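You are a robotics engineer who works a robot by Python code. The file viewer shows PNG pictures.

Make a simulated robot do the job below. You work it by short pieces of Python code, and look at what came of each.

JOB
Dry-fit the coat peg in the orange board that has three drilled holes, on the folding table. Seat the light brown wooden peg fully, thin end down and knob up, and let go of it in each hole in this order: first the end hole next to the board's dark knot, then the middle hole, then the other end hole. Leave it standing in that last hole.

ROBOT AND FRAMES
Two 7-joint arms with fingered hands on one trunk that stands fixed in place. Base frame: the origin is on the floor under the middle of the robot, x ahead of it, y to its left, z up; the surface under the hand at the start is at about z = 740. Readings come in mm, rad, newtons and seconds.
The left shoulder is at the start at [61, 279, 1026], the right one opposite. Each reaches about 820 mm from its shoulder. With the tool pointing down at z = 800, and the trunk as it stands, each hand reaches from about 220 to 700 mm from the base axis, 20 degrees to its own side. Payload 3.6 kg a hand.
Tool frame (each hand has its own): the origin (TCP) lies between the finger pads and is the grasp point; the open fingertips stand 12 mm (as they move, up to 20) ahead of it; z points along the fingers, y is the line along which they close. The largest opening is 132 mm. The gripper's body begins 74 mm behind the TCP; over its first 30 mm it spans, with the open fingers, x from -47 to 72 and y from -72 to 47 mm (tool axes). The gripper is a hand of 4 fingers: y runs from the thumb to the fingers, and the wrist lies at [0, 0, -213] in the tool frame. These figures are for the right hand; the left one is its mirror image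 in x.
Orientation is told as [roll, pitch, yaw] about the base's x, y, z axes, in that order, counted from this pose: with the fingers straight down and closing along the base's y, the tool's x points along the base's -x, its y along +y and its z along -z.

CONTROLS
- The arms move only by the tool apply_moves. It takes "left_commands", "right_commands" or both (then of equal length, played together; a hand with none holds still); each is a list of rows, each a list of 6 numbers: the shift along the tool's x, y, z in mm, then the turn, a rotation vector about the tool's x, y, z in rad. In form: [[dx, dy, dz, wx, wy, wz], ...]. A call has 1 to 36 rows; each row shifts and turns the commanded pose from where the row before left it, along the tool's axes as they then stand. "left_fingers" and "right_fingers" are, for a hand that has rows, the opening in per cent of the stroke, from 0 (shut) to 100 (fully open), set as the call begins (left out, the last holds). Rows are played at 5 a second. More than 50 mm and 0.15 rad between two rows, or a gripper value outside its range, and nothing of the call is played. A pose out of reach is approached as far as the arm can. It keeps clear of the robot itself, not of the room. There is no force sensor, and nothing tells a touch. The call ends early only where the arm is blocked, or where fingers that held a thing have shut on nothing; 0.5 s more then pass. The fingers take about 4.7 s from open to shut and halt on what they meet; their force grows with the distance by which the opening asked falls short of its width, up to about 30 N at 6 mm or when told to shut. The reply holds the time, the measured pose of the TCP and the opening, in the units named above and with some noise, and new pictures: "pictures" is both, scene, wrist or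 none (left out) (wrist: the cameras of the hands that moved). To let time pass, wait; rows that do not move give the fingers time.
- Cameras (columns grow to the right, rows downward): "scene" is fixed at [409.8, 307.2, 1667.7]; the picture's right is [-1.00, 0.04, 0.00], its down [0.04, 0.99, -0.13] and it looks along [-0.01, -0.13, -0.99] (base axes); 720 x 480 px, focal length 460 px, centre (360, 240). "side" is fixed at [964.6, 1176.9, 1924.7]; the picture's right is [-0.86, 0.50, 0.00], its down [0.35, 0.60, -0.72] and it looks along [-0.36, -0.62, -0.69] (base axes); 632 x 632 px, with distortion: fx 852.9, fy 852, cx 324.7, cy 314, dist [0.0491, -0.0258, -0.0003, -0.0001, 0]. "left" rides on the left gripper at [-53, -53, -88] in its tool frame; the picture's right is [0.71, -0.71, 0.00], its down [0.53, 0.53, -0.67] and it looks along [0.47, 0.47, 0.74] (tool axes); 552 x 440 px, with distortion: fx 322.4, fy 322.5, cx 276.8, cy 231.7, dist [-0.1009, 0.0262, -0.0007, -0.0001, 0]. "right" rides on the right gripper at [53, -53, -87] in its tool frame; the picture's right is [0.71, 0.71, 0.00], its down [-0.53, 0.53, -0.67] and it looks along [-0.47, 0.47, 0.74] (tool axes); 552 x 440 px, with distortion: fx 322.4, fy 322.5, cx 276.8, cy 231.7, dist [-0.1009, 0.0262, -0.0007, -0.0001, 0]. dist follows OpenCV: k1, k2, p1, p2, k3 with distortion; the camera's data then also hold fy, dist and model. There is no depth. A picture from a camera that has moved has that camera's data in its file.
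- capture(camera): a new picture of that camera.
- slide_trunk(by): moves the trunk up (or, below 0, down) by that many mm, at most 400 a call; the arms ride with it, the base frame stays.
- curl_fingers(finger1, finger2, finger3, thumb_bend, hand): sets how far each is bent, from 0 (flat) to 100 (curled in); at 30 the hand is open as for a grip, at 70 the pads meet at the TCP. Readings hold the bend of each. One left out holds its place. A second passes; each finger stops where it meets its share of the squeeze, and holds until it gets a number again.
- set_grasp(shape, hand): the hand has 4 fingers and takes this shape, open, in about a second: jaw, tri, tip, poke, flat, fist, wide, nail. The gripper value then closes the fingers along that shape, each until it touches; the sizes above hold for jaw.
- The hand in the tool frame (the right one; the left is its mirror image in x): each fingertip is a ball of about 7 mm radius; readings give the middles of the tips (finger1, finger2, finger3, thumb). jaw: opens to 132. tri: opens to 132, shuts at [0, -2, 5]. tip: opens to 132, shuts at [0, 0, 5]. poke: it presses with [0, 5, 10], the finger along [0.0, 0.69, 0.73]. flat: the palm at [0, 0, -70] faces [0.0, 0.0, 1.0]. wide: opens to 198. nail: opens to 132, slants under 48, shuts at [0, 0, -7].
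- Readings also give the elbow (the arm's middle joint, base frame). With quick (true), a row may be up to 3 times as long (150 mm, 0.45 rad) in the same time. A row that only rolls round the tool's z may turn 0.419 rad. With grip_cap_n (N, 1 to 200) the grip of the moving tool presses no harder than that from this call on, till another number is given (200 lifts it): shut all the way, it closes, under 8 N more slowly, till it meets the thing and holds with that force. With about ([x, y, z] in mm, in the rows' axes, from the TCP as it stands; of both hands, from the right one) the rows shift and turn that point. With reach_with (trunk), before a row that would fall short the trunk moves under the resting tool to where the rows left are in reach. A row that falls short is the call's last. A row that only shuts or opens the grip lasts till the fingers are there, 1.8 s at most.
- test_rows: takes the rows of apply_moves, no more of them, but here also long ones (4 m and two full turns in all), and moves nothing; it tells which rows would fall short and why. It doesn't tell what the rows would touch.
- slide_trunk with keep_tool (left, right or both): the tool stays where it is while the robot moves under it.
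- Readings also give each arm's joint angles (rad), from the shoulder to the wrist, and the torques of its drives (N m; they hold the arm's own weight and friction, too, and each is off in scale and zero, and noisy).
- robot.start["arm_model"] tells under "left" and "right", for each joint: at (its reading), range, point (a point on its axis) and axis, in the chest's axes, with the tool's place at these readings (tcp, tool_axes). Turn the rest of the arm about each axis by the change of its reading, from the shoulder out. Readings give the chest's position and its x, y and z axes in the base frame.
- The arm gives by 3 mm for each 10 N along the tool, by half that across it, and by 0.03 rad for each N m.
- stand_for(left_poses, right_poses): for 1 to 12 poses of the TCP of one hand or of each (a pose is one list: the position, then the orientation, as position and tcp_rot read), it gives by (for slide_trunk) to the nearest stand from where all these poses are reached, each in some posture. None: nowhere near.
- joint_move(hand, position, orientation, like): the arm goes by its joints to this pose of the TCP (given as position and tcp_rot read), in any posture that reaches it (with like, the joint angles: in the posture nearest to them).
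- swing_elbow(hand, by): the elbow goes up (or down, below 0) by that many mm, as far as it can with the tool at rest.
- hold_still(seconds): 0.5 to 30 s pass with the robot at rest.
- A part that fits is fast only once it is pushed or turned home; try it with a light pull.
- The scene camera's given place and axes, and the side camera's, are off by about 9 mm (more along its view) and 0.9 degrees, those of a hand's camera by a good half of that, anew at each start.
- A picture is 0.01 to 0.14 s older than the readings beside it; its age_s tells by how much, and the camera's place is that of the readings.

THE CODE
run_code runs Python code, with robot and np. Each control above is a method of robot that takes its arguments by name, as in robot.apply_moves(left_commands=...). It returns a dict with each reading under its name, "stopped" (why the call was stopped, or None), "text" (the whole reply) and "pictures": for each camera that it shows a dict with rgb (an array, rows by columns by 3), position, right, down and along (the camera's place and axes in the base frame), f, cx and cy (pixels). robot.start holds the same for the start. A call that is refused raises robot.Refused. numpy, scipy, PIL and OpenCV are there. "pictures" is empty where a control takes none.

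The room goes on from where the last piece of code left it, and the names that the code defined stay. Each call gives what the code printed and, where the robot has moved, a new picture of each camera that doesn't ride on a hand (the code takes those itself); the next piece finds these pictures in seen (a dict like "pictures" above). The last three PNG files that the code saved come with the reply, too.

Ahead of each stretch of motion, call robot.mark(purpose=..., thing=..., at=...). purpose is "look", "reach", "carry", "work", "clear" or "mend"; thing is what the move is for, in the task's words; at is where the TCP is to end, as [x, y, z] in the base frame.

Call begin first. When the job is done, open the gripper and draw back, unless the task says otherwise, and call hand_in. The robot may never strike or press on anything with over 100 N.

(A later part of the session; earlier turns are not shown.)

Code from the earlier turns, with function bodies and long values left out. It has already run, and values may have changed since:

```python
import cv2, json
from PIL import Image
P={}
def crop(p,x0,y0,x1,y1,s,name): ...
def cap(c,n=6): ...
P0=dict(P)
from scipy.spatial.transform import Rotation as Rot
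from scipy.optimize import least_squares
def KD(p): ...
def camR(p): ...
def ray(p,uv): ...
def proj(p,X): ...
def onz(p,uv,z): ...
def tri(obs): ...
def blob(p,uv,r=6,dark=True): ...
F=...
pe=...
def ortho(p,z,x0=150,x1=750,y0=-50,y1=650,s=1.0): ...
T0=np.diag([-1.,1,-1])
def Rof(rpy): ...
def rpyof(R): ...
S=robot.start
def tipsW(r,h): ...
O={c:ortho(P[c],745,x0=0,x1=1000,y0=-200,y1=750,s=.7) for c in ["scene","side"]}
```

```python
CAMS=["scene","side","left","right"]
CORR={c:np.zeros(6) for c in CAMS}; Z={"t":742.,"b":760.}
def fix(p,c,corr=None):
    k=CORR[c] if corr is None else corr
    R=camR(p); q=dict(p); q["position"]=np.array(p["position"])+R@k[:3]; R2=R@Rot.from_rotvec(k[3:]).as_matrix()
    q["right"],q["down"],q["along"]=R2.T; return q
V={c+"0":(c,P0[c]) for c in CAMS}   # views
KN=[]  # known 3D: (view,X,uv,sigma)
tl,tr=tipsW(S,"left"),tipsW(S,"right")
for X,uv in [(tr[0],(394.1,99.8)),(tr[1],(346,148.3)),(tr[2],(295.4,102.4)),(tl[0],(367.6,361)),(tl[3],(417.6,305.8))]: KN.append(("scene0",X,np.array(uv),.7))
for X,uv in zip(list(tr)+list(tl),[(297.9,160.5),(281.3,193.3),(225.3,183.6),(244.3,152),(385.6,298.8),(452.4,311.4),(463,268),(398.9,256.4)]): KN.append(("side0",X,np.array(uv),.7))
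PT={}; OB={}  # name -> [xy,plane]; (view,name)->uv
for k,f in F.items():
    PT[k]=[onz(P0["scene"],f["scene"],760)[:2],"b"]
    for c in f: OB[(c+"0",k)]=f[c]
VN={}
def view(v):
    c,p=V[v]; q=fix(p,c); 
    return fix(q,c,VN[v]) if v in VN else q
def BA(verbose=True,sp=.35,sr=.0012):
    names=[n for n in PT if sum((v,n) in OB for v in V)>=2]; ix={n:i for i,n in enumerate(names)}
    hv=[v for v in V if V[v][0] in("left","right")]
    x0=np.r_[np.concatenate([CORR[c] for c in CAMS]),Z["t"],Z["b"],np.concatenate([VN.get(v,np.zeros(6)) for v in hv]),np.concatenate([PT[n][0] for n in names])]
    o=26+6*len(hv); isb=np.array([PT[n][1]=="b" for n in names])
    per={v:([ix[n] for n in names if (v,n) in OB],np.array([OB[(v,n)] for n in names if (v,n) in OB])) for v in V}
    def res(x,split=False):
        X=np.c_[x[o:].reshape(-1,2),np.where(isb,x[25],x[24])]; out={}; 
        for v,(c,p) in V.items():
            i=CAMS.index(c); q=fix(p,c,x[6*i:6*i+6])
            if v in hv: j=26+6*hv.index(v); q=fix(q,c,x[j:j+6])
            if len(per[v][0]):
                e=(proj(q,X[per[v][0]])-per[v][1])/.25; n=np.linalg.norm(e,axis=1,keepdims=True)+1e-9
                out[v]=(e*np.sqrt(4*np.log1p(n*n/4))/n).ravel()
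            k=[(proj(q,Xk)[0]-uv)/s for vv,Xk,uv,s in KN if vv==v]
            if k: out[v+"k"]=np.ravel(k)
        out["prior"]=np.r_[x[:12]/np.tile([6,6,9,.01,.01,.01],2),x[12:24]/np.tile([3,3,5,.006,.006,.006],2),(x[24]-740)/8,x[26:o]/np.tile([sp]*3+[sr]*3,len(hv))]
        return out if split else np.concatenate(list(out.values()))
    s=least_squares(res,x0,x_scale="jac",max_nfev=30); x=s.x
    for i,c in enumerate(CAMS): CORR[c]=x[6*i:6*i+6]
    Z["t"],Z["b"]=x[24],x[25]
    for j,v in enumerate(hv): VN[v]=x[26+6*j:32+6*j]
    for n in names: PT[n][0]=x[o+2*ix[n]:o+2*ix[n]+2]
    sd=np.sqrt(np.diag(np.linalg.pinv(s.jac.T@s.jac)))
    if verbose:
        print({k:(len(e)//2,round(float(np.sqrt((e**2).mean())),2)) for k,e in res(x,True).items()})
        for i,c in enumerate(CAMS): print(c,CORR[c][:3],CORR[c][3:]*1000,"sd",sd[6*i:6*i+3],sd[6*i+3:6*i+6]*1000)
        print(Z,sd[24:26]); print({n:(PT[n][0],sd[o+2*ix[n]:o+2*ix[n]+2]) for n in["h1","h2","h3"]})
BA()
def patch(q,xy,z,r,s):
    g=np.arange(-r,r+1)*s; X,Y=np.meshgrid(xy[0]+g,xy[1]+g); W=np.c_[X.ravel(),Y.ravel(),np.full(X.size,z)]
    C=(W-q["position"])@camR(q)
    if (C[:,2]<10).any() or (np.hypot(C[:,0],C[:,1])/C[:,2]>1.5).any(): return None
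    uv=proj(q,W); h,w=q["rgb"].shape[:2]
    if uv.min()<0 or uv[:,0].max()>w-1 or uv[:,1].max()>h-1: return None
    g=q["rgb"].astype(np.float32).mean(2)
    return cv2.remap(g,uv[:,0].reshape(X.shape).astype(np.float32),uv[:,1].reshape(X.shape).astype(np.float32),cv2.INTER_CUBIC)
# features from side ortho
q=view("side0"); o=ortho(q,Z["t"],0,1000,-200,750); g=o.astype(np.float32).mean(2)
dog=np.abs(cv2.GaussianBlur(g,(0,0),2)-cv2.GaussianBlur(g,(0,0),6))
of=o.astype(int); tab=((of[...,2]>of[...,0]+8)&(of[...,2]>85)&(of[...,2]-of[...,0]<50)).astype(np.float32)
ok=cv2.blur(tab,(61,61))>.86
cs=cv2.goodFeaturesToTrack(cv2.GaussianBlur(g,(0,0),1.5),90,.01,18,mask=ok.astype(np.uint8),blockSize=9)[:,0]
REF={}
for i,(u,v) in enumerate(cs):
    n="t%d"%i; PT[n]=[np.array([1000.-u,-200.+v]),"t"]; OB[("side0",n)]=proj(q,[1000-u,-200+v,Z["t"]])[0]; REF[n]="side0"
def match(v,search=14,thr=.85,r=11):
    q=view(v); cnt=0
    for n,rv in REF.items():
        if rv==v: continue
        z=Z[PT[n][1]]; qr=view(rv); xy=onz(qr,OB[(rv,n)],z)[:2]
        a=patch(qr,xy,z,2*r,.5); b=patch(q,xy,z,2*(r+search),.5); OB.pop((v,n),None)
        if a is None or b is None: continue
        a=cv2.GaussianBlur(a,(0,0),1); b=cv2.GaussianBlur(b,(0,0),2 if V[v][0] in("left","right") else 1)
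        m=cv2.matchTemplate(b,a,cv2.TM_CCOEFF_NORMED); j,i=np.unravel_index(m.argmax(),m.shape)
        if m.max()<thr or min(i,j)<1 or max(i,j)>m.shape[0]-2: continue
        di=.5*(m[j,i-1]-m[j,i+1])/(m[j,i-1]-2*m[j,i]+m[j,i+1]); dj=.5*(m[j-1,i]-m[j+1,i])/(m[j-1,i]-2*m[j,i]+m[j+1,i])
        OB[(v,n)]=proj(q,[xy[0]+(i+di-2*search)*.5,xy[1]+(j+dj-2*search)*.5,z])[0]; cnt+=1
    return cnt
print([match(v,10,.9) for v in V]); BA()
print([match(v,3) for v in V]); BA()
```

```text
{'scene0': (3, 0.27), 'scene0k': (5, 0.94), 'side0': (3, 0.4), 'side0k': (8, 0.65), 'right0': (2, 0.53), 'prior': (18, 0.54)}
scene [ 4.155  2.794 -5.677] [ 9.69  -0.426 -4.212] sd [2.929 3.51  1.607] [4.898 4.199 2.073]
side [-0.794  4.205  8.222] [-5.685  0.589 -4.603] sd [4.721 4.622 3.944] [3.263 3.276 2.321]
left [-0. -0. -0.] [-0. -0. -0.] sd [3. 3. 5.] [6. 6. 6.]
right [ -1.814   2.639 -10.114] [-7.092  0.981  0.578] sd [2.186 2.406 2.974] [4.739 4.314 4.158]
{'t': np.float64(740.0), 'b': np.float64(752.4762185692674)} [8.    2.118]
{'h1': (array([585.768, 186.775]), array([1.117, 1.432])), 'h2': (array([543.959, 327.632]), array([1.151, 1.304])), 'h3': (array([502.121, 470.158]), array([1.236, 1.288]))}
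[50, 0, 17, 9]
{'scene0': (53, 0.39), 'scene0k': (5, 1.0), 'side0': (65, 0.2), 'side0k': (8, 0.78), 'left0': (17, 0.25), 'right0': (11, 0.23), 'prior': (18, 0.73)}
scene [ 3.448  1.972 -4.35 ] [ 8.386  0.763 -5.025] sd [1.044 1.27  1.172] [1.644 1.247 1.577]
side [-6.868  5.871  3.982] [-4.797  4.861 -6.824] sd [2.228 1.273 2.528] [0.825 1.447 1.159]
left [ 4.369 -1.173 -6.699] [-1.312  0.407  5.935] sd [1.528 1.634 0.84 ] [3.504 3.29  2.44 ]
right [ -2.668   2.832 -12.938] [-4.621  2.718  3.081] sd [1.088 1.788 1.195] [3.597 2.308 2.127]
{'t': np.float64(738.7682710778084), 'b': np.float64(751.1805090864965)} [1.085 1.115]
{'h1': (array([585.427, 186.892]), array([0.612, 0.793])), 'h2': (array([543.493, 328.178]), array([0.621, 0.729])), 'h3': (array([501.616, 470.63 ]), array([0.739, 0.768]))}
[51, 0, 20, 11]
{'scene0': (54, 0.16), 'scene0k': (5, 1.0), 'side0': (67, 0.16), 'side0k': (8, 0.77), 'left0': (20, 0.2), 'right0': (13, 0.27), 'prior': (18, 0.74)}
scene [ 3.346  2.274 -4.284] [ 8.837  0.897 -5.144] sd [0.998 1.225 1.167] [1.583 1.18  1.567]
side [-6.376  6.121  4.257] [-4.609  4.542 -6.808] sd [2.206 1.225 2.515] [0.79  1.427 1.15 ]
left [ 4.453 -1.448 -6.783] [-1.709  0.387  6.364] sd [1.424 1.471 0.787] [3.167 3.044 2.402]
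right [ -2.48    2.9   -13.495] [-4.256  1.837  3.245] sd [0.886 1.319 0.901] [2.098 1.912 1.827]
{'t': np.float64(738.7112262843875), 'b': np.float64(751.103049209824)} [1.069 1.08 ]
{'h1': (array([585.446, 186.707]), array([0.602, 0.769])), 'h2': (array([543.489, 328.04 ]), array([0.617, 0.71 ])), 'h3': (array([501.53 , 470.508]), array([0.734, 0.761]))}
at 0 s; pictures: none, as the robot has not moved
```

```python
E={}
for k,f in pe.items():
    E[k],e=tri([(view(c+"0"),f[c]) for c in f]); print(k,E[k],e)
ax=E["top"]-E["tip"]; L=np.linalg.norm(ax); ax/=L; print(L,ax)
def strip(q,tip,ax,s0=-6,s1=80,w=16,k=10):
    mid=tip+ax*35; vd=mid-q["position"]; n=np.cross(ax,vd); n/=np.linalg.norm(n)
    Sg,Wg=np.meshgrid(np.arange(s0*k,s1*k)/k,np.arange(-w*k,w*k+1)/k)
    uv=proj(q,tip+Sg.reshape(-1,1)*ax+Wg.reshape(-1,1)*n).astype(np.float32)
    return cv2.remap(q["rgb"],uv[:,0].reshape(Sg.shape),uv[:,1].reshape(Sg.shape),cv2.INTER_CUBIC)
st=[strip(view(v),E["tip"],ax) for v in ["right0","scene0","side0"]]
Image.fromarray(np.vstack(st)).save("a.png")
for s in st:
    a=s[...,0].astype(float)-s[...,2]; m=a>15
    print([ (x,round(m[:,60+10*x].sum()/10,1)) for x in range(0,74,3)])
Image.fromarray(np.vstack([P0["left"]["rgb"][40:130,40:500],P0["left"]["rgb"][265:335,40:500],P0["right"]["rgb"][40:130,40:500],P0["right"]["rgb"][260:330,40:500]])).resize((460*3,320*3),Image.BICUBIC).save("b.png")
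hs=[]
for v in ["right0","scene0","side0"]:
    row=[]
    for h in ["h1","h2","h3"]:
        x,y=PT[h][0]; o=ortho(view(v),Z["b"],x-12,x+12,y-12,y+12,10)[:240,:240]; row.append(o)
        r=o[...,0].astype(float); bg=np.median(r); lo=r.min(); print(v,h,2*np.sqrt((r<(bg+lo)/2).sum()/np.pi)/10)
    hs.append(np.hstack(row))
Image.fromarray(np.vstack(hs)).save("c.png")
for h in ["left","right"]: print(h,proj(view(h+"0"),tipsW(S,h)).round(1).tolist())
```

```text
tip [442.329 108.043 745.861] [array([0.1, 0. ]), array([ 0.2, -0. ]), array([-0.5,  0.2])]
top [391.127 160.495 749.282] [array([0.6, 0. ]), array([-0.4,  0.1]), array([-0.3,  0.4])]
73.37984036362406 [-0.698  0.715  0.047]
[(0, np.float64(0.0)), (3, np.float64(9.8)), (6, np.float64(10.3)), (9, np.float64(10.1)), (12, np.float64(12.3)), (15, np.float64(16.3)), (18, np.float64(16.5)), (21, np.float64(16.1)), (24, np.float64(15.6)), (27, np.float64(15.4)), (30, np.float64(14.7)), (33, np.float64(14.4)), (36, np.float64(13.9)), (39, np.float64(13.2)), (42, np.float64(12.6)), (45, np.float64(12.0)), (48, np.float64(11.3)), (51, np.float64(10.9)), (54, np.float64(10.6)), (57, np.float64(10.8)), (60, np.float64(12.5)), (63, np.float64(17.3)), (66, np.float64(19.3)), (69, np.float64(17.7)), (72, np.float64(12.4))]
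[(0, np.float64(4.9)), (3, np.float64(10.1)), (6, np.float64(11.4)), (9, np.float64(12.6)), (12, np.float64(15.5)), (15, np.float64(17.9)), (18, np.float64(18.5)), (21, np.float64(18.2)), (24, np.float64(17.7)), (27, np.float64(17.2)), (30, np.float64(16.6)), (33, np.float64(15.8)), (36, np.float64(15.1)), (39, np.float64(14.9)), (42, np.float64(14.5)), (45, np.float64(14.1)), (48, np.float64(13.8)), (51, np.float64(13.5)), (54, np.float64(13.3)), (57, np.float64(13.9)), (60, np.float64(15.1)), (63, np.float64(18.4)), (66, np.float64(20.2)), (69, np.float64(18.8)), (72, np.float64(12.3))]
[(0, np.float64(5.2)), (3, np.float64(10.2)), (6, np.float64(11.2)), (9, np.float64(12.2)), (12, np.float64(15.3)), (15, np.float64(17.5)), (18, np.float64(17.7)), (21, np.float64(17.3)), (24, np.float64(17.3)), (27, np.float64(16.9)), (30, np.float64(16.3)), (33, np.float64(15.7)), (36, np.float64(15.0)), (39, np.float64(14.4)), (42, np.float64(13.9)), (45, np.float64(13.5)), (48, np.float64(13.0)), (51, np.float64(12.8)), (54, np.float64(12.3)), (57, np.float64(12.9)), (60, np.float64(15.2)), (63, np.float64(18.7)), (66, np.float64(20.2)), (69, np.float64(19.1)), (72, np.float64(13.9))]
right0 h1 9.36146771954704
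right0 h2 8.806419287645733
right0 h3 12.768646118650857
scene0 h1 7.529764732516999
scene0 h2 7.780908709923089
scene0 h3 7.508598207446781
side0 h1 8.655484666511574
side0 h2 8.762937689095915
side0 h3 8.148585291812237
left [[88.9, 87.0], [166.2, 295.7], [368.5, 294.2], [433.3, 85.0]]
right [[446.4, 84.4], [380.2, 285.4], [186.1, 286.6], [124.2, 81.0]]
at 0 s; pictures: a.png, b.png, c.png
```

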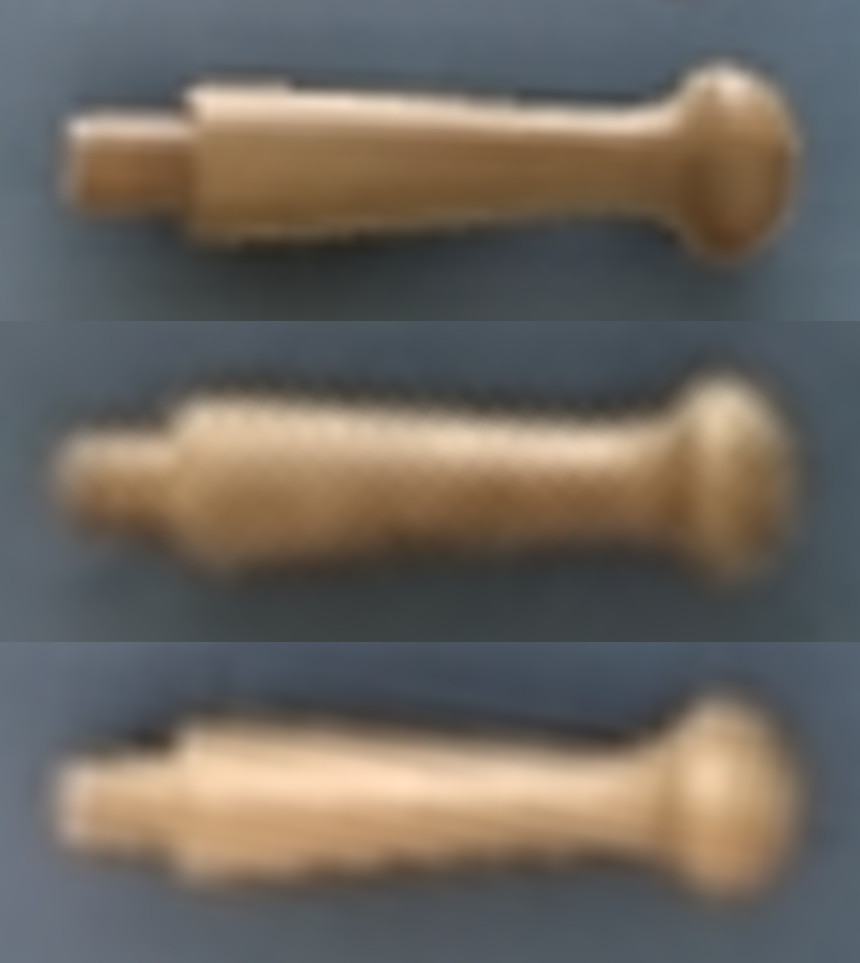

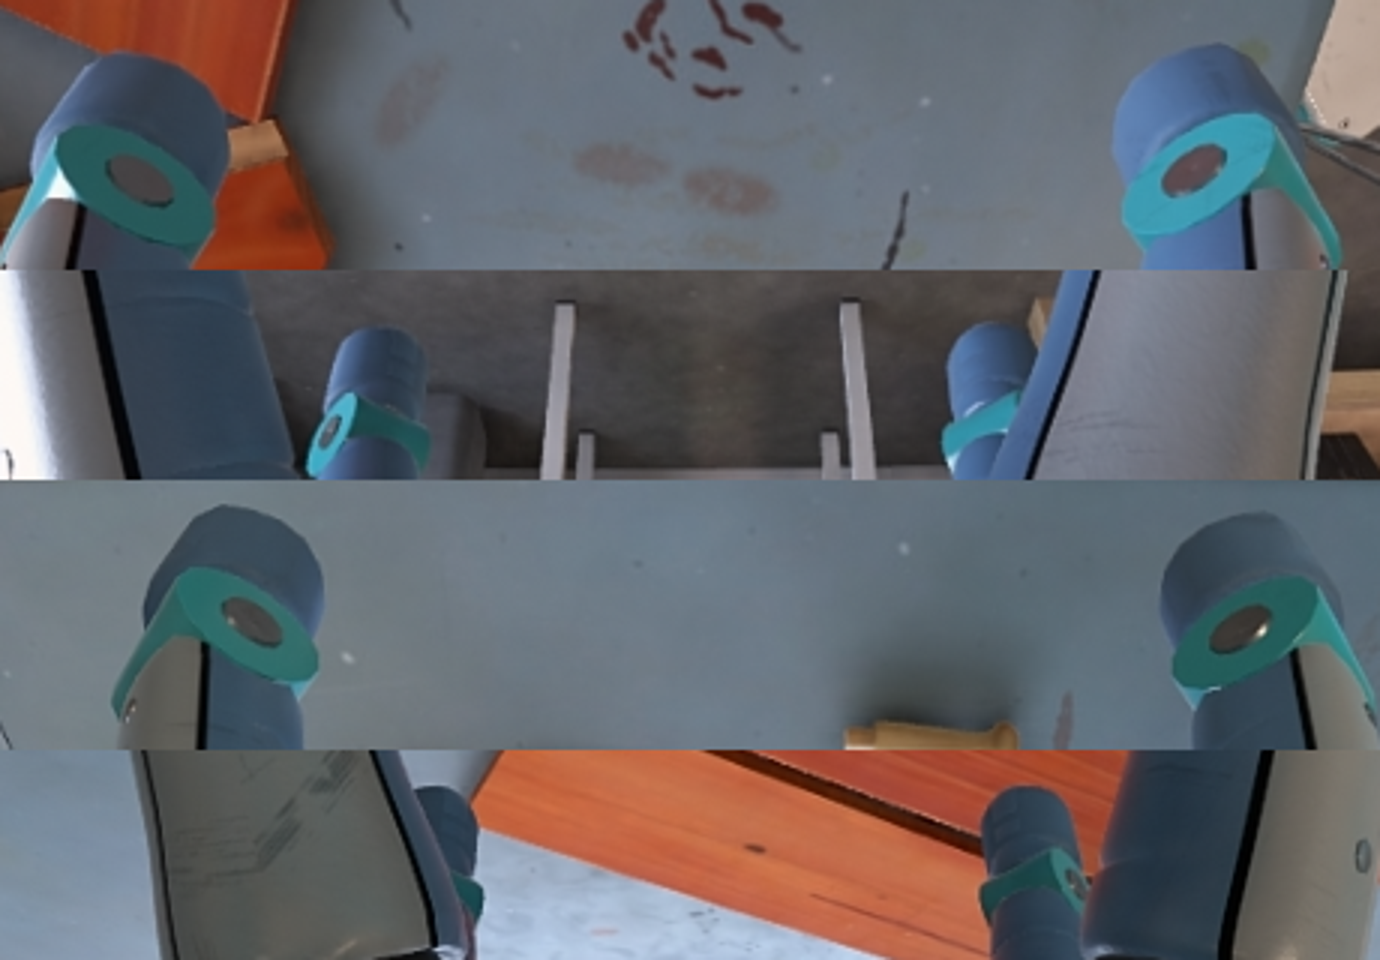

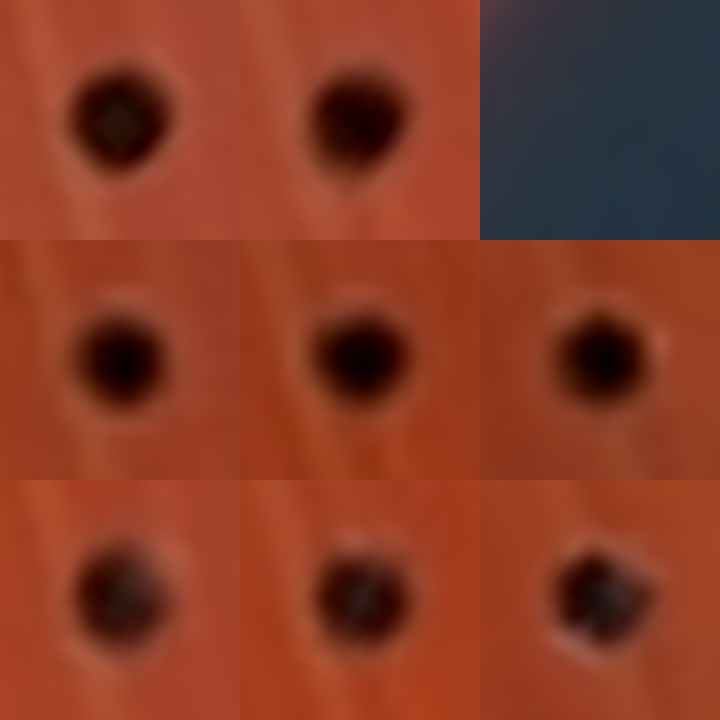

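```python
AM=S["arm_model"]["left"]; LIM=np.array(AM["range"])
def FK(q,r=S,AM=AM):
    R=np.eye(3); t=np.zeros(3); pts=[]; axs=[]
    for i in range(7):
        p=np.array(AM["point"][i]); a=np.array(AM["axis"][i]); pts.append(R@p+t); axs.append(R@a)
        Ri=Rot.from_rotvec(a*(q[i]-AM["at"][i])).as_matrix(); t=t+R@(p-Ri@p); R=R@Ri
    C=np.array(r["chest axes"]).T; c=np.array(r["chest position"])
    return C@(R@AM["tcp"]+t)+c, C@R@np.array(AM["tool_axes"]).T, np.array(pts)@C.T+c, np.array(axs)@C.T
def IK(p,R,q,r=S,AM=AM,it=25):
    q=np.array(q,float); LIM=np.array(AM["range"]); mid=LIM.mean(1); half=(LIM[:,1]-LIM[:,0])/2
    for _ in range(it):
        x,Rx,pts,axs=FK(q,r,AM); e=np.r_[(p-x)/300,Rot.from_matrix(R@Rx.T).as_rotvec()]
        J=np.vstack([np.cross(axs,x-pts).T/300,axs.T]); Ji=J.T@np.linalg.inv(J@J.T+1e-4*np.eye(6))
        g=-((q-mid)/half)**7*.02
        q=np.clip(q+np.clip(Ji@e+(np.eye(7)-Ji@J)@g,-.2,.2),LIM[:,0]+.02,LIM[:,1]-.02)
    return q,np.linalg.norm(e)
def frame(zw,kw,kt):
    zt=np.array([0,0,1.]); return np.c_[zw,kw,np.cross(zw,kw)]@np.c_[zt,kt,np.cross(zt,kt)].T
UP=np.array([0,0,1.]); d=-ax.copy(); d[2]=0; d/=np.linalg.norm(d)
def Rpick(al,kt): return frame(-UP*np.cos(al)+d*np.sin(al),-d*np.cos(al)-UP*np.sin(al),kt)
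def Rplace(al,kt,az):
    h=np.array([np.cos(az),np.sin(az),0]); return frame(h*np.cos(al)-UP*np.sin(al),UP*np.cos(al)+h*np.sin(al),kt)
def slerp(Ra,Rb,t): return Rot.from_rotvec(Rot.from_matrix(Rb@Ra.T).as_rotvec()*t).as_matrix()@Ra
def track(q,pa,Ra,pb,Rb,n=10):
    w=0
    for t in np.linspace(0,1,n+1)[1:]:
        q,e=IK(pa+(pb-pa)*t,slerp(Ra,Rb,t),q,it=10); w=max(w,e)
    return q,w
al=np.radians(20); q0=np.array(S["left_joint angles"]); p0=np.array(S["left_position"]); R0=Rof(S["left_tcp_rot"])
pg=E["tip"]+ax*41+UP*8
KT={"k1":np.array([1,-1,0])/2**.5,"k2":np.array([-1,1,0])/2**.5}
for kn,kt in KT.items():
    Rg=Rpick(al,kt); q,w=track(q0,p0,R0,pg,Rg); print(kn,"pick",q,round(w,3),FK(q)[2][3])
    for az in [-70,-45,-20,0,20,45]:
        Rp=Rplace(al,kt,np.radians(az)); qq=q; pa,Ra=pg,Rg
        print("  az",az,"turn",np.degrees(Rot.from_matrix(Rp@Rg.T).magnitude()).round())
        for h in ["h1","h2","h3"]:
            pb=np.r_[PT[h][0],785]; qq,w=track(qq,pa,Ra,pb,Rp,10 if h=="h1" else 3); pa,Ra=pb,Rp
            print("      ",h,qq.round(2),round(w,3),FK(qq)[2][3].round(),FK(qq)[2][5].round())
```

```text
k1 pick [ 1.086  0.934 -1.057  2.204 -2.041  1.368 -1.71 ] 0.0 [294.844 470.413 940.956]
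  az -70 turn 163.0
       h1 [ 0.78  0.88 -0.67  1.4  -0.96  0.8  -0.46] 0.0 [249. 483. 877.] [517. 375. 858.]
       h2 [ 0.58  1.08 -0.47  1.33 -0.76  1.06 -0.68] 0.0 [188. 536. 892.] [475. 516. 858.]
       h3 [ 0.52  1.17 -0.38  0.96 -0.64  1.45 -0.91] 0.0 [169. 554. 912.] [433. 659. 858.]
  az -45 turn 180.0
       h1 [ 1.2   1.18 -1.54  1.96 -2.84  0.4  -2.98] 1.39 [265. 515. 993.] [406. 301. 859.]
       h2 [ 0.62  1.32 -0.81  1.48 -2.84 -0.68 -2.98] 1.56 [169. 566. 950.] [439. 522. 855.]
       h3 [ 0.54  1.37 -0.73  1.02 -2.84 -1.3  -2.98] 1.548 [151. 574. 957.] [402. 680. 860.]
  az -20 turn 162.0
       h1 [ 1.86  0.85 -2.38  2.11 -2.84  1.11 -2.98] 0.729 [ 341.  399. 1109.] [364. 246. 865.]
       h2 [ 1.73  1.37 -2.4   2.37 -2.84  1.09 -2.98] 1.198 [ 240.  527. 1099.] [283. 348. 876.]
       h3 [-0.13  1.6  -0.37  2.13 -2.84  0.44 -2.98] 1.451 [  52.  596. 1009.] [270. 479. 859.]
  az 0 turn 148.0
       h1 [ 1.97  0.55 -2.46  1.97 -2.84  1.28 -2.79] 0.162 [ 363.  304. 1122.] [384. 186. 858.]
       h2 [ 1.92  0.98 -2.55  2.23 -2.84  1.32 -2.83] 0.559 [ 318.  433. 1128.] [330. 298. 872.]
       h3 [ 1.7   1.63 -2.47  2.38 -2.84  1.14 -2.98] 1.15 [ 163.  566. 1102.] [250. 407. 876.]
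  az 20 turn 135.0
       h1 [ 1.89  0.48 -2.25  1.83 -2.58  1.48 -2.92] 0.0 [ 371.  284. 1094.] [397. 118. 858.]
       h2 [ 1.94  0.76 -2.55  2.12 -2.84  1.45 -2.71] 0.032 [ 348.  370. 1125.] [356. 256. 859.]
       h3 [ 1.83  1.34 -2.55  2.25 -2.84  1.34 -2.93] 0.553 [ 243.  520. 1115.] [306. 378. 870.]
  az 45 turn 120.0
       h1 [ 1.84  0.31 -2.13  1.49 -2.17  1.66 -2.97] 0.0 [ 372.  236. 1063.] [444.  45. 858.]
       h2 [ 1.91  0.62 -2.37  1.91 -2.33  1.58 -2.74] 0.0 [ 363.  328. 1107.] [402. 187. 858.]
       h3 [ 1.87  1.03 -2.54  2.09 -2.72  1.52 -2.74] 0.001 [ 311.  449. 1117.] [360. 329. 858.]
k2 pick [ 1.094  0.938 -1.066  2.205 -2.039  1.361  1.436] 0.0 [295.324 470.719 943.044]
  az -70 turn 163.0
       h1 [ 0.8   0.9  -0.71  1.4  -0.91  0.78  2.66] 0.0 [251. 486. 883.] [517. 375. 858.]
       h2 [ 0.6   1.11 -0.55  1.33 -0.69  1.03  2.42] 0.0 [190. 540. 902.] [475. 516. 858.]
       h3 [ 0.55  1.21 -0.48  0.97 -0.56  1.43  2.19] 0.0 [170. 557. 922.] [433. 658. 858.]
  az -45 turn 180.0
       h1 [ 0.95  1.13 -1.16  1.79 -2.7   0.11 -1.49] 0.297 [246. 520. 945.] [444. 328. 858.]
       h2 [ 0.93  1.48 -1.33  1.77 -2.56 -0.3  -1.58] 0.0 [ 178.  570. 1011.] [402. 470. 858.]
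       h3 [ 0.94  1.64 -1.55  1.51 -2.63 -0.77 -1.49] 0.0 [ 141.  582. 1045.] [360. 612. 858.]
  az -20 turn 162.0
       h1 [ 1.39  1.08 -1.75  2.08 -2.84  0.95 -0.4 ] 0.622 [ 300.  482. 1016.] [376. 246. 866.]
       h2 [ 0.26  1.14 -0.43  2.04 -2.82  0.46 -1.54] 0.482 [115. 557. 878.] [356. 396. 858.]
       h3 [-0.08  1.47 -0.26  1.86 -2.53 -0.05 -1.64] 0.0 [ 53. 594. 972.] [314. 539. 858.]
  az 0 turn 148.0
       h1 [ 1.9   0.64 -2.35  1.98 -2.84  1.3   0.22] 0.203 [ 362.  334. 1107.] [383. 186. 858.]
       h2 [ 1.91  1.   -2.55  2.24 -2.84  1.32  0.29] 0.576 [ 316.  438. 1126.] [328. 301. 871.]
       h3 [ 0.89  1.74 -1.5   2.3  -2.84  0.85 -0.19] 0.926 [ 117.  586. 1064.] [271. 431. 874.]
  az 20 turn 135.0
       h1 [ 1.8   0.55 -2.13  1.84 -2.66  1.54  0.11] 0.0 [ 372.  311. 1073.] [397. 118. 858.]
       h2 [ 1.88  0.84 -2.46  2.13 -2.84  1.48  0.32] 0.096 [ 341.  397. 1112.] [355. 259. 858.]
       h3 [ 1.82  1.35 -2.55  2.25 -2.84  1.34  0.19] 0.569 [ 241.  522. 1114.] [303. 380. 869.]
  az 45 turn 120.0
       h1 [ 1.79  0.34 -2.06  1.49 -2.24  1.71  0.13] 0.0 [ 374.  249. 1052.] [444.  45. 858.]
       h2 [ 1.82  0.7  -2.25  1.91 -2.41  1.67  0.31] 0.0 [ 361.  356. 1089.] [402. 187. 858.]
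       h3 [ 1.81  1.09 -2.46  2.1  -2.76  1.55  0.32] 0.0 [ 302.  466. 1106.] [360. 329. 858.]
at 0 s; pictures: none, as the robot has not moved
```

```python
kt=KT["k2"]; al=np.radians(19); slope=np.radians(2.2)
Rg=Rpick(al-slope,kt)
def rows_of(p,R,poses):
    out=[]
    for p2,R2 in poses:
        out.append(np.r_[R.T@(p2-p),Rot.from_matrix(R.T@R2).as_rotvec()].tolist()); p,R=p2,R2
    return out
pg=E["tip"]+ax*39; pg[2]=Z["t"]+7.7+12.4*np.sin(al-slope); pg=pg-Rg[:,2]*5
print(pg,rpyof(Rg))
for azs in [(-70,-62,-55),(-60,-60,-60),(-65,-55,-50),(-75,-65,-55)]:
    poses=[(pg+UP*55,Rg),(pg,Rg),(pg+UP*40,Rg)]
    for h,az in zip(["h1","h2","h3"],azs):
        Rp=Rplace(al,kt,np.radians(az)); b=np.r_[PT[h][0],779]
        if h=="h1": poses.append(((pg+b)/2+UP*90,slerp(Rg,Rp,.5)))
        poses+=[(b+UP*30,Rp),(b,Rp),(b+UP*30,Rp)]
    print(azs,robot.test_rows(left_commands=rows_of(p0,R0,poses))["text"])
    q=q0; pa,Ra=p0,R0
    for i,(pb,Rb) in enumerate(poses):
        q,w=track(q,pa,Ra,pb,Rb,6); pa,Ra=pb,Rb
        if i in (1,3,5,8,11): print("   ",i,q.round(2),round(w,3),FK(q)[2][3].round(),FK(q)[2][5].round())
print("bottle",tri([(view("side0"),(414,537)),(view("scene0"),(322,484))]),onz(view("side0"),(439,529),768),onz(view("side0"),(414,537),768),onz(view("side0"),(318,568),768))
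```

```text
[414.107 136.954 754.782] [-0.21   0.206  1.537]
(-70, -62, -55) every row is in reach
left fingertips at the last pose, as now bent (base frame): [[470.0, 422.0, 858.0], [555.0, 481.0, 858.0], [536.0, 509.0, 761.0], [451.0, 450.0, 761.0]]
    1 [ 1.2   0.94 -1.17  2.17 -1.97  1.33  1.46] 0.0 [308. 463. 967.] [371. 181. 959.]
    3 [ 1.18  1.02 -0.91  1.59 -1.07  1.25  1.88] 0.0 [294. 484. 983.] [ 522.  308. 1010.]
    5 [ 0.91  0.99 -0.97  1.38 -0.58  0.67  2.45] 0.0 [261. 495. 915.] [517. 376. 848.]
    8 [ 0.72  1.3  -0.94  1.47 -0.25  0.73  2.18] 0.0 [185. 560. 954.] [449. 506. 848.]
    11 [ 0.53  1.48 -0.91  1.29  0.    0.97  1.98] 0.0 [135. 583. 983.] [386. 635. 848.]
(-60, -60, -60) every row is in reach
left fingertips at the last pose, as now bent (base frame): [[466.0, 425.0, 858.0], [556.0, 476.0, 858.0], [539.0, 505.0, 761.0], [449.0, 454.0, 761.0]]
    1 [ 1.2   0.94 -1.17  2.17 -1.97  1.33  1.46] 0.0 [308. 463. 967.] [371. 181. 959.]
    3 [ 1.12  1.07 -0.87  1.67 -1.1   1.14  1.94] 0.0 [281. 497. 977.] [ 505.  316. 1004.]
    5 [ 0.9   1.06 -1.04  1.56 -0.59  0.38  2.54] 0.0 [249. 510. 925.] [485. 361. 848.]
    8 [ 0.72  1.33 -0.97  1.51 -0.2   0.67  2.15] 0.0 [182. 562. 960.] [443. 502. 848.]
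    11 [ 0.62  1.44 -0.98  1.19 -0.03  1.1   1.97] 0.0 [151. 577. 979.] [401. 645. 848.]
(-65, -55, -50) every row is in reach
left fingertips at the last pose, as now bent (base frame): [[474.0, 420.0, 858.0], [554.0, 486.0, 858.0], [532.0, 512.0, 761.0], [453.0, 445.0, 761.0]]
    1 [ 1.2   0.94 -1.17  2.17 -1.97  1.33  1.46] 0.0 [308. 463. 967.] [371. 181. 959.]
    3 [ 1.15  1.05 -0.89  1.63 -1.08  1.2   1.91] 0.0 [288. 491. 980.] [ 514.  312. 1007.]
    5 [ 0.9   1.02 -0.99  1.48 -0.59  0.53  2.5 ] 0.0 [254. 503. 918.] [500. 369. 848.]
    8 [ 0.66  1.34 -0.92  1.59 -0.2   0.54  2.17] 0.0 [171. 567. 959.] [428. 493. 848.]
    11 [ 0.46  1.51 -0.86  1.39  0.07  0.84  1.95] 0.0 [122. 587. 989.] [372. 625. 848.]
(-75, -65, -55) every row is in reach
left fingertips at the last pose, as now bent (base frame): [[470.0, 422.0, 858.0], [555.0, 481.0, 858.0], [536.0, 509.0, 761.0], [451.0, 449.0, 761.0]]
    1 [ 1.2   0.94 -1.17  2.17 -1.97  1.33  1.46] 0.0 [308. 463. 967.] [371. 181. 959.]
    3 [ 1.21  1.   -0.93  1.54 -1.06  1.3   1.85] 0.0 [301. 477. 986.] [ 531.  303. 1013.]
    5 [ 0.94  0.95 -0.96  1.28 -0.57  0.82  2.4 ] 0.0 [271. 484. 913.] [533. 381. 848.]
    8 [ 0.74  1.28 -0.94  1.42 -0.28  0.81  2.18] 0.0 [192. 556. 951.] [458. 510. 848.]
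    11 [ 0.53  1.48 -0.9   1.29 -0.    0.97  1.98] 0.0 [135. 583. 982.] [386. 635. 848.]
bottle (array([489.42 , 639.627, 753.54 ]), [array([ 0.9, -0. ]), array([-0.6, -0.4])]) [455.444 653.2   768.   ] [496.566 645.665 768.   ] [648.764 617.915 768.   ]
at 0 s; pictures: scene, side
```

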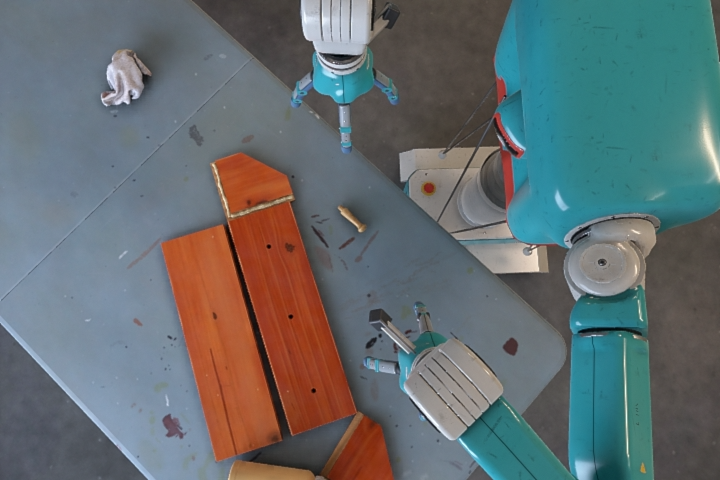

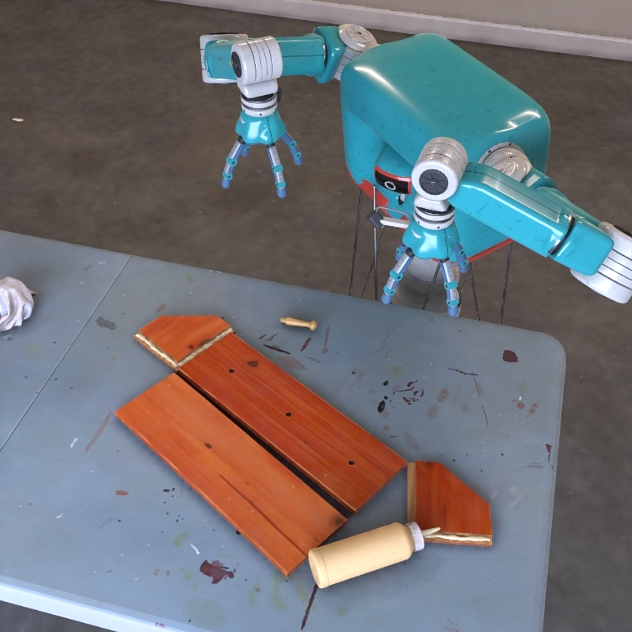

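```python
from math import comb
CMD=[p0.copy(),R0.copy()]; LOG=[]
def ease(n):
    t=(np.arange(n)+.5)/n; v=np.minimum(1,np.minimum(t,1-t)/.3); v=np.sin(v*np.pi/2); return np.cumsum(v)/v.sum()
def path(pb,Rb,n,via=(),rot=(0,1),lin=False):
    pa,Ra=CMD; C=[pa]+list(via)+[pb]; m=len(C)-1; out=[]
    for s in ((np.arange(n)+1)/n if lin else ease(n)):
        out.append((sum(comb(m,i)*s**i*(1-s)**(m-i)*np.array(C[i],float) for i in range(m+1)),slerp(Ra,Rb,np.clip((s-rot[0])/(rot[1]-rot[0]),0,1))))
    return out
def pose(r): return np.array(r["left_position"]),Rof(r["left_tcp_rot"])
def rep(r):
    p,R=pose(r)
    print("t",r["clock"],"stopped",r["stopped"],"| p",p,"err",p-CMD[0],"rot err",Rot.from_matrix(R@CMD[1].T).as_rotvec()*1000,"gap",r["left_finger_gap"])
    print("  tips",r["left_fingertips"],"bend",r["left_bend"]); print("  q",r["left_joint angles"],"tau",r["left_joint torques"],"elbow",r["left_elbow"],"chest",r["chest position"])
def go(poses,**kw):
    global last
    r=robot.apply_moves(left_commands=rows_of(CMD[0],CMD[1],poses),**kw)
    CMD[0],CMD[1]=poses[-1][0].copy(),poses[-1][1].copy(); last=r; LOG.append((CMD[0].copy(),CMD[1].copy(),{k:v for k,v in r.items() if k!="pictures"})); rep(r); return r
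pre=pg+UP*35
ps=path(pre,Rg,19,via=[pre+np.array([-20,40,110])])
print(np.abs(np.array([[np.linalg.norm(r[:3]),np.linalg.norm(r[3:])] for r in rows_of(*CMD,ps)])).max(0))
robot.mark(purpose="reach",thing="light brown wooden peg",at=pg.round(1).tolist())
r1=go(ps,left_fingers=29)
print(r1["text"])
P1={c:cap(c) for c in CAMS}
crop(P1["left"],0,0,552,440,2,"a.png"); crop(P1["right"],0,0,552,440,2,"b.png")
```

```text
[28.802  0.106]
t 5.0 stopped None | p [410.4 135.3 791.5] err [-3.707 -1.654  1.718] rot err [-2.161  0.398 -1.003] gap 37.5
  tips [[-25.5, -0.5, 4.8], [-0.1, 25.9, 5.3], [26.0, -0.2, 5.5], [-0.6, -24.8, 5.3]] bend [58.0, 58.0, 58.0, 59.0]
  q [1.197, 0.939, -1.031, 2.204, -1.892, 1.45, 1.454] tau [8.13, 3.29, 5.38, 0.37, -0.11, -0.02, 0.03] elbow [311.0, 462.0, 970.2] chest [22.1, 1.0, 1014.6]
clock: 5.0
left_position: [410.4, 135.3, 791.5]
left_tcp_rot: [-0.21, 0.208, 1.536]
left_finger_gap: 37.5
left_shape: jaw
left_bend: [58.0, 58.0, 58.0, 59.0]
left_fingertips: [[-25.5, -0.5, 4.8], [-0.1, 25.9, 5.3], [26.0, -0.2, 5.5], [-0.6, -24.8, 5.3]]
left_joint angles: [1.197, 0.939, -1.031, 2.204, -1.892, 1.45, 1.454]
left_joint torques: [8.13, 3.29, 5.38, 0.37, -0.11, -0.02, 0.03]
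left_elbow: [311.0, 462.0, 970.2]
right_position: [418.2, 10.0, 1029.4]
right_tcp_rot: [0.0, 0.002, 0.001]
right_finger_gap: 131.9
right_shape: jaw
right_bend: [30.0, 30.0, 30.0, 30.0]
right_fingertips: [[72.4, 0.1, 5.2], [0.3, 72.1, 5.6], [-71.3, 0.0, 4.9], [0.9, -73.0, 4.9]]
right_joint angles: [1.88, 0.384, -0.869, 1.384, 1.728, -2.012, -0.096]
right_joint torques: [14.61, 4.71, 4.61, -0.03, -0.02, -0.12, -0.05]
right_elbow: [364.9, -246.6, 1116.2]
left joints allow a turn about the tool's z of: [4.538, -1.745]
trunk travel left (down, up): [-293.0, 382.0]
chest position: [22.1, 1.0, 1014.6]
chest axes: [[0.9948, 0.0002, -0.1017], [-0.0002, 1.0, -0.0001], [0.1017, 0.0001, 0.9948]]
at 5 s; pictures: scene, side, a.png, b.png
```

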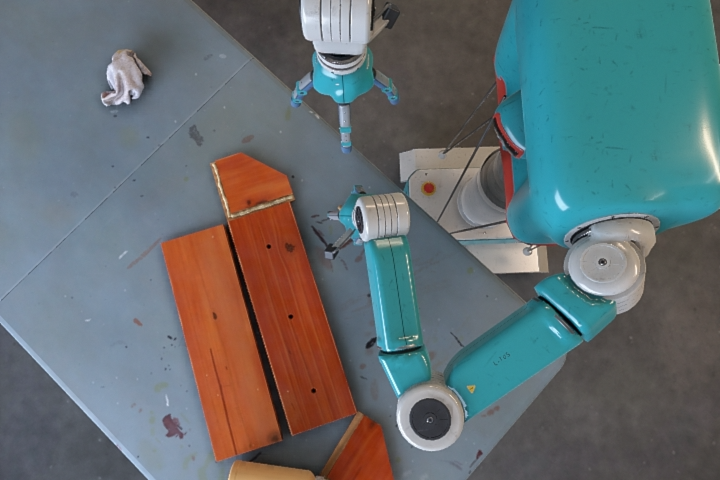

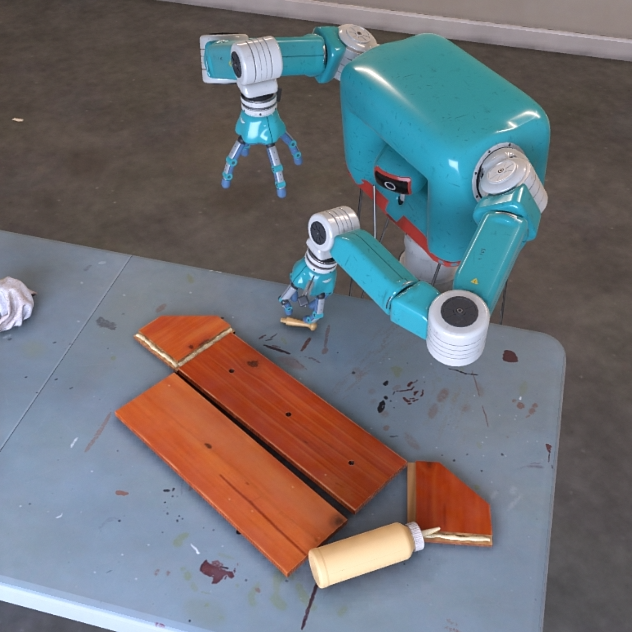

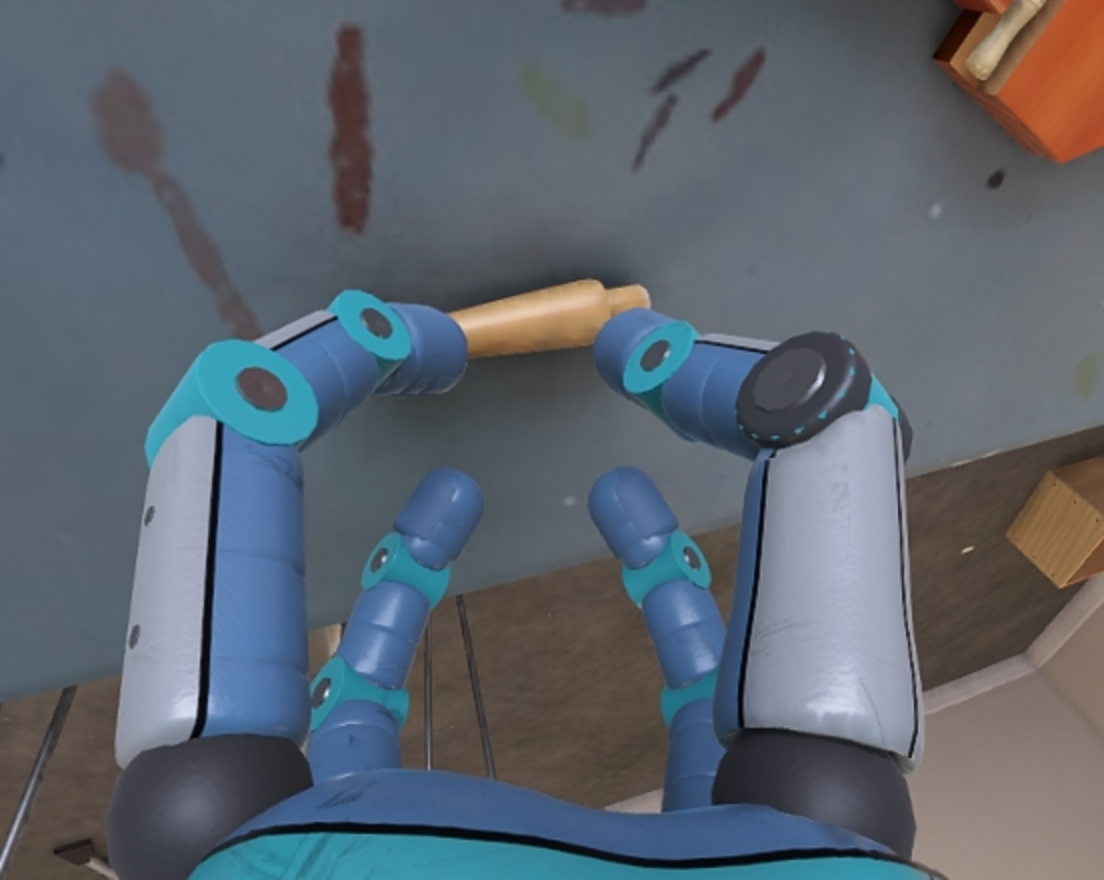

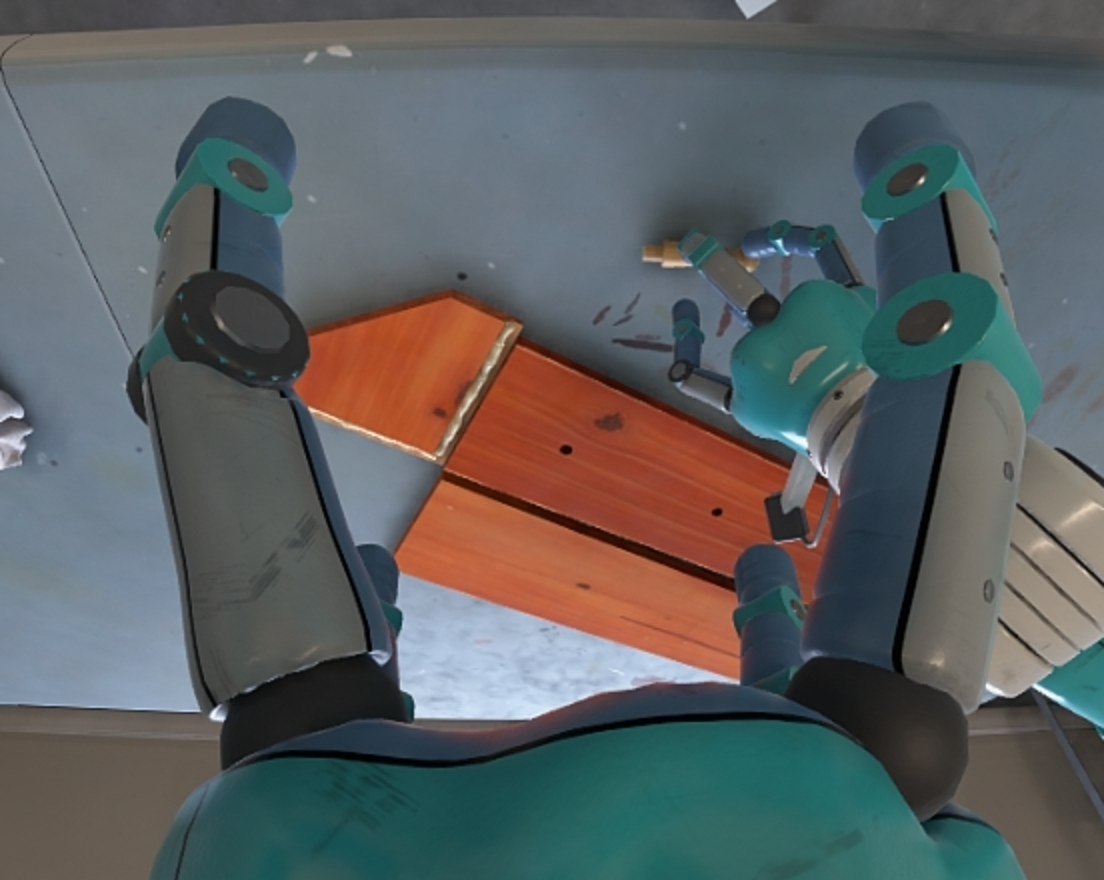

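```python
V["left1"]=("left",P1["left"]); V["right1"]=("right",P1["right"]); V["scene1"]=("scene",P1["scene"]); V["side1"]=("side",P1["side"])
# extra small marks near the peg, referenced in right0
for i,uv in enumerate([(230.7,137.5),(245.3,132.3),(300.5,157),(314,155),(331.5,156.5),(364,150),(361,163),(391.5,161),(341,63),(155.5,99)]):
    n="r%d"%i; OB[("right0",n)]=np.array(uv,float); PT[n]=[onz(view("right0"),uv,Z["t"])[:2],"t"]; REF[n]="right0"
print([(v,match(v,5,.85,9)) for v in V])
for v in ["right1","scene1","side1"]:
    for h in ["h1","h2","h3"]:
        if (v[:-1]+"0",h) in OB: OB[(v,h)]=blob(V[v][1],OB[(v[:-1]+"0",h)])
BA()
def toolcam(q,r):
    p,R=pose(r); t=dict(q); t["position"]=R.T@(q["position"]-p)
    for k in["right","down","along"]: t[k]=R.T@q[k]
    return t
tc=toolcam(fix(P1["left"],"left"),r1); print(tc["position"])
def onplane(q,uv,i,val):
    o,dd=ray(q,uv); return o+dd*(val-o[i])/dd[i]
print(onplane(tc,(130.7,193.7),1,-8),onplane(tc,(187.7,161.2),1,-7.5),onplane(tc,(190.2,278.7),0,-7.5),onplane(tc,(160.2,345.7),0,-8))
def circ(im,q,X,rad,s,off=(0,0),col=(255,255,0)):
    v=X-q["position"]; v/=np.linalg.norm(v); a=np.cross(v,[.3,.5,.8]); a/=np.linalg.norm(a); b=np.cross(v,a)
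    th=np.linspace(0,2*np.pi,40); poly(im,q,X+rad*(np.outer(np.cos(th),a)+np.outer(np.sin(th),b)),s,off,col)
def poly(im,q,X,s,off=(0,0),col=(255,255,0)):
    uv=((proj(q,X)-off+.5)*s-.5)*16; cv2.polylines(im,[uv.round().astype(np.int32)],False,col,1,cv2.LINE_AA,4)
def big(q,x0,y0,x1,y1,s): return np.array(Image.fromarray(q["rgb"]).crop((x0,y0,x1,y1)).resize(((x1-x0)*s,(y1-y0)*s),Image.BICUBIC))
PROF=np.array([[0,4],[.8,4.75],[12,4.75],[12,7.9],[18,7.9],[36,6.7],[50,5.3],[56,5.2],[60,6.3],[63,9],[66,10],[69,8.7],[71.5,5.5],[72.7,0]])
def drawpeg(im,q,tip,a,s,off=(0,0)):
    n=np.cross(a,tip+a*30-q["position"]); n/=np.linalg.norm(n); b=np.cross(a,n); th=np.linspace(0,2*np.pi,40)
    for sg in(1,-1): poly(im,q,tip+np.outer(PROF[:,0],a)+sg*np.outer(PROF[:,1],n),s,off,(0,255,0))
    for i in(0,3): poly(im,q,tip+a*PROF[i,0]+PROF[i,1]*(np.outer(np.cos(th),n)+np.outer(np.sin(th),b)),s,off,(0,255,0))
ax2=-d*np.cos(slope)+UP*np.sin(slope); tip0=E["tip"]+ax*.7; tip0[2]=Z["t"]+7.4
for nm,v,box,s in [("a","left1",(170,110,370,290),5),("b","right1",(310,100,410,180),9),("c","side1",(265,275,345,345),11)]:
    q=view(v); im=big(q,*box,s)
    for X in tipsW(r1,"left"): circ(im,q,X,7,s,box[:2])
    drawpeg(im,q,tip0,ax2,s,box[:2]); Image.fromarray(im).save(nm+".png")
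print(FK(r1["left_joint angles"],r1)[0])
```

```text
[('scene0', 65), ('side0', 9), ('left0', 20), ('right0', 16), ('left1', 7), ('right1', 15), ('scene1', 57), ('side1', 75)]
{'scene0': (68, 0.43), 'scene0k': (5, 1.02), 'side0': (83, 0.2), 'side0k': (8, 0.81), 'left0': (20, 0.28), 'right0': (28, 0.43), 'left1': (7, 0.16), 'right1': (17, 0.3), 'scene1': (60, 0.49), 'side1': (78, 0.19), 'prior': (24, 0.68)}
scene [ 3.516  1.571 -5.115] [ 7.42   0.124 -4.356] sd [0.755 0.904 1.059] [1.049 0.826 1.435]
side [-8.12   5.747  2.262] [-4.923  5.52  -6.431] sd [1.9   0.901 2.238] [0.545 1.228 1.028]
left [ 2.189 -0.599 -7.333] [-1.644  1.235  8.655] sd [0.606 0.747 0.646] [2.257 2.191 1.695]
right [ -2.488   3.796 -13.266] [-4.598  2.141  3.876] sd [0.672 0.802 0.608] [1.262 1.413 1.415]
{'t': np.float64(739.4236800745166), 'b': np.float64(751.7762013156182)} [0.872 0.877]
{'h1': (array([586.084, 187.338]), array([0.472, 0.513])), 'h2': (array([544.225, 328.697]), array([0.474, 0.465])), 'h3': (array([502.444, 471.263]), array([0.581, 0.547]))}
[-56.093 -61.328 -92.723]
[-50.058  -8.    -32.858] [-40.421  -7.5    -5.849] [-7.5   39.205 -5.29 ] [ -8.     50.131 -32.441]
[410.998 136.435 793.272]
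at 5 s; pictures: a.png, b.png, c.png
```

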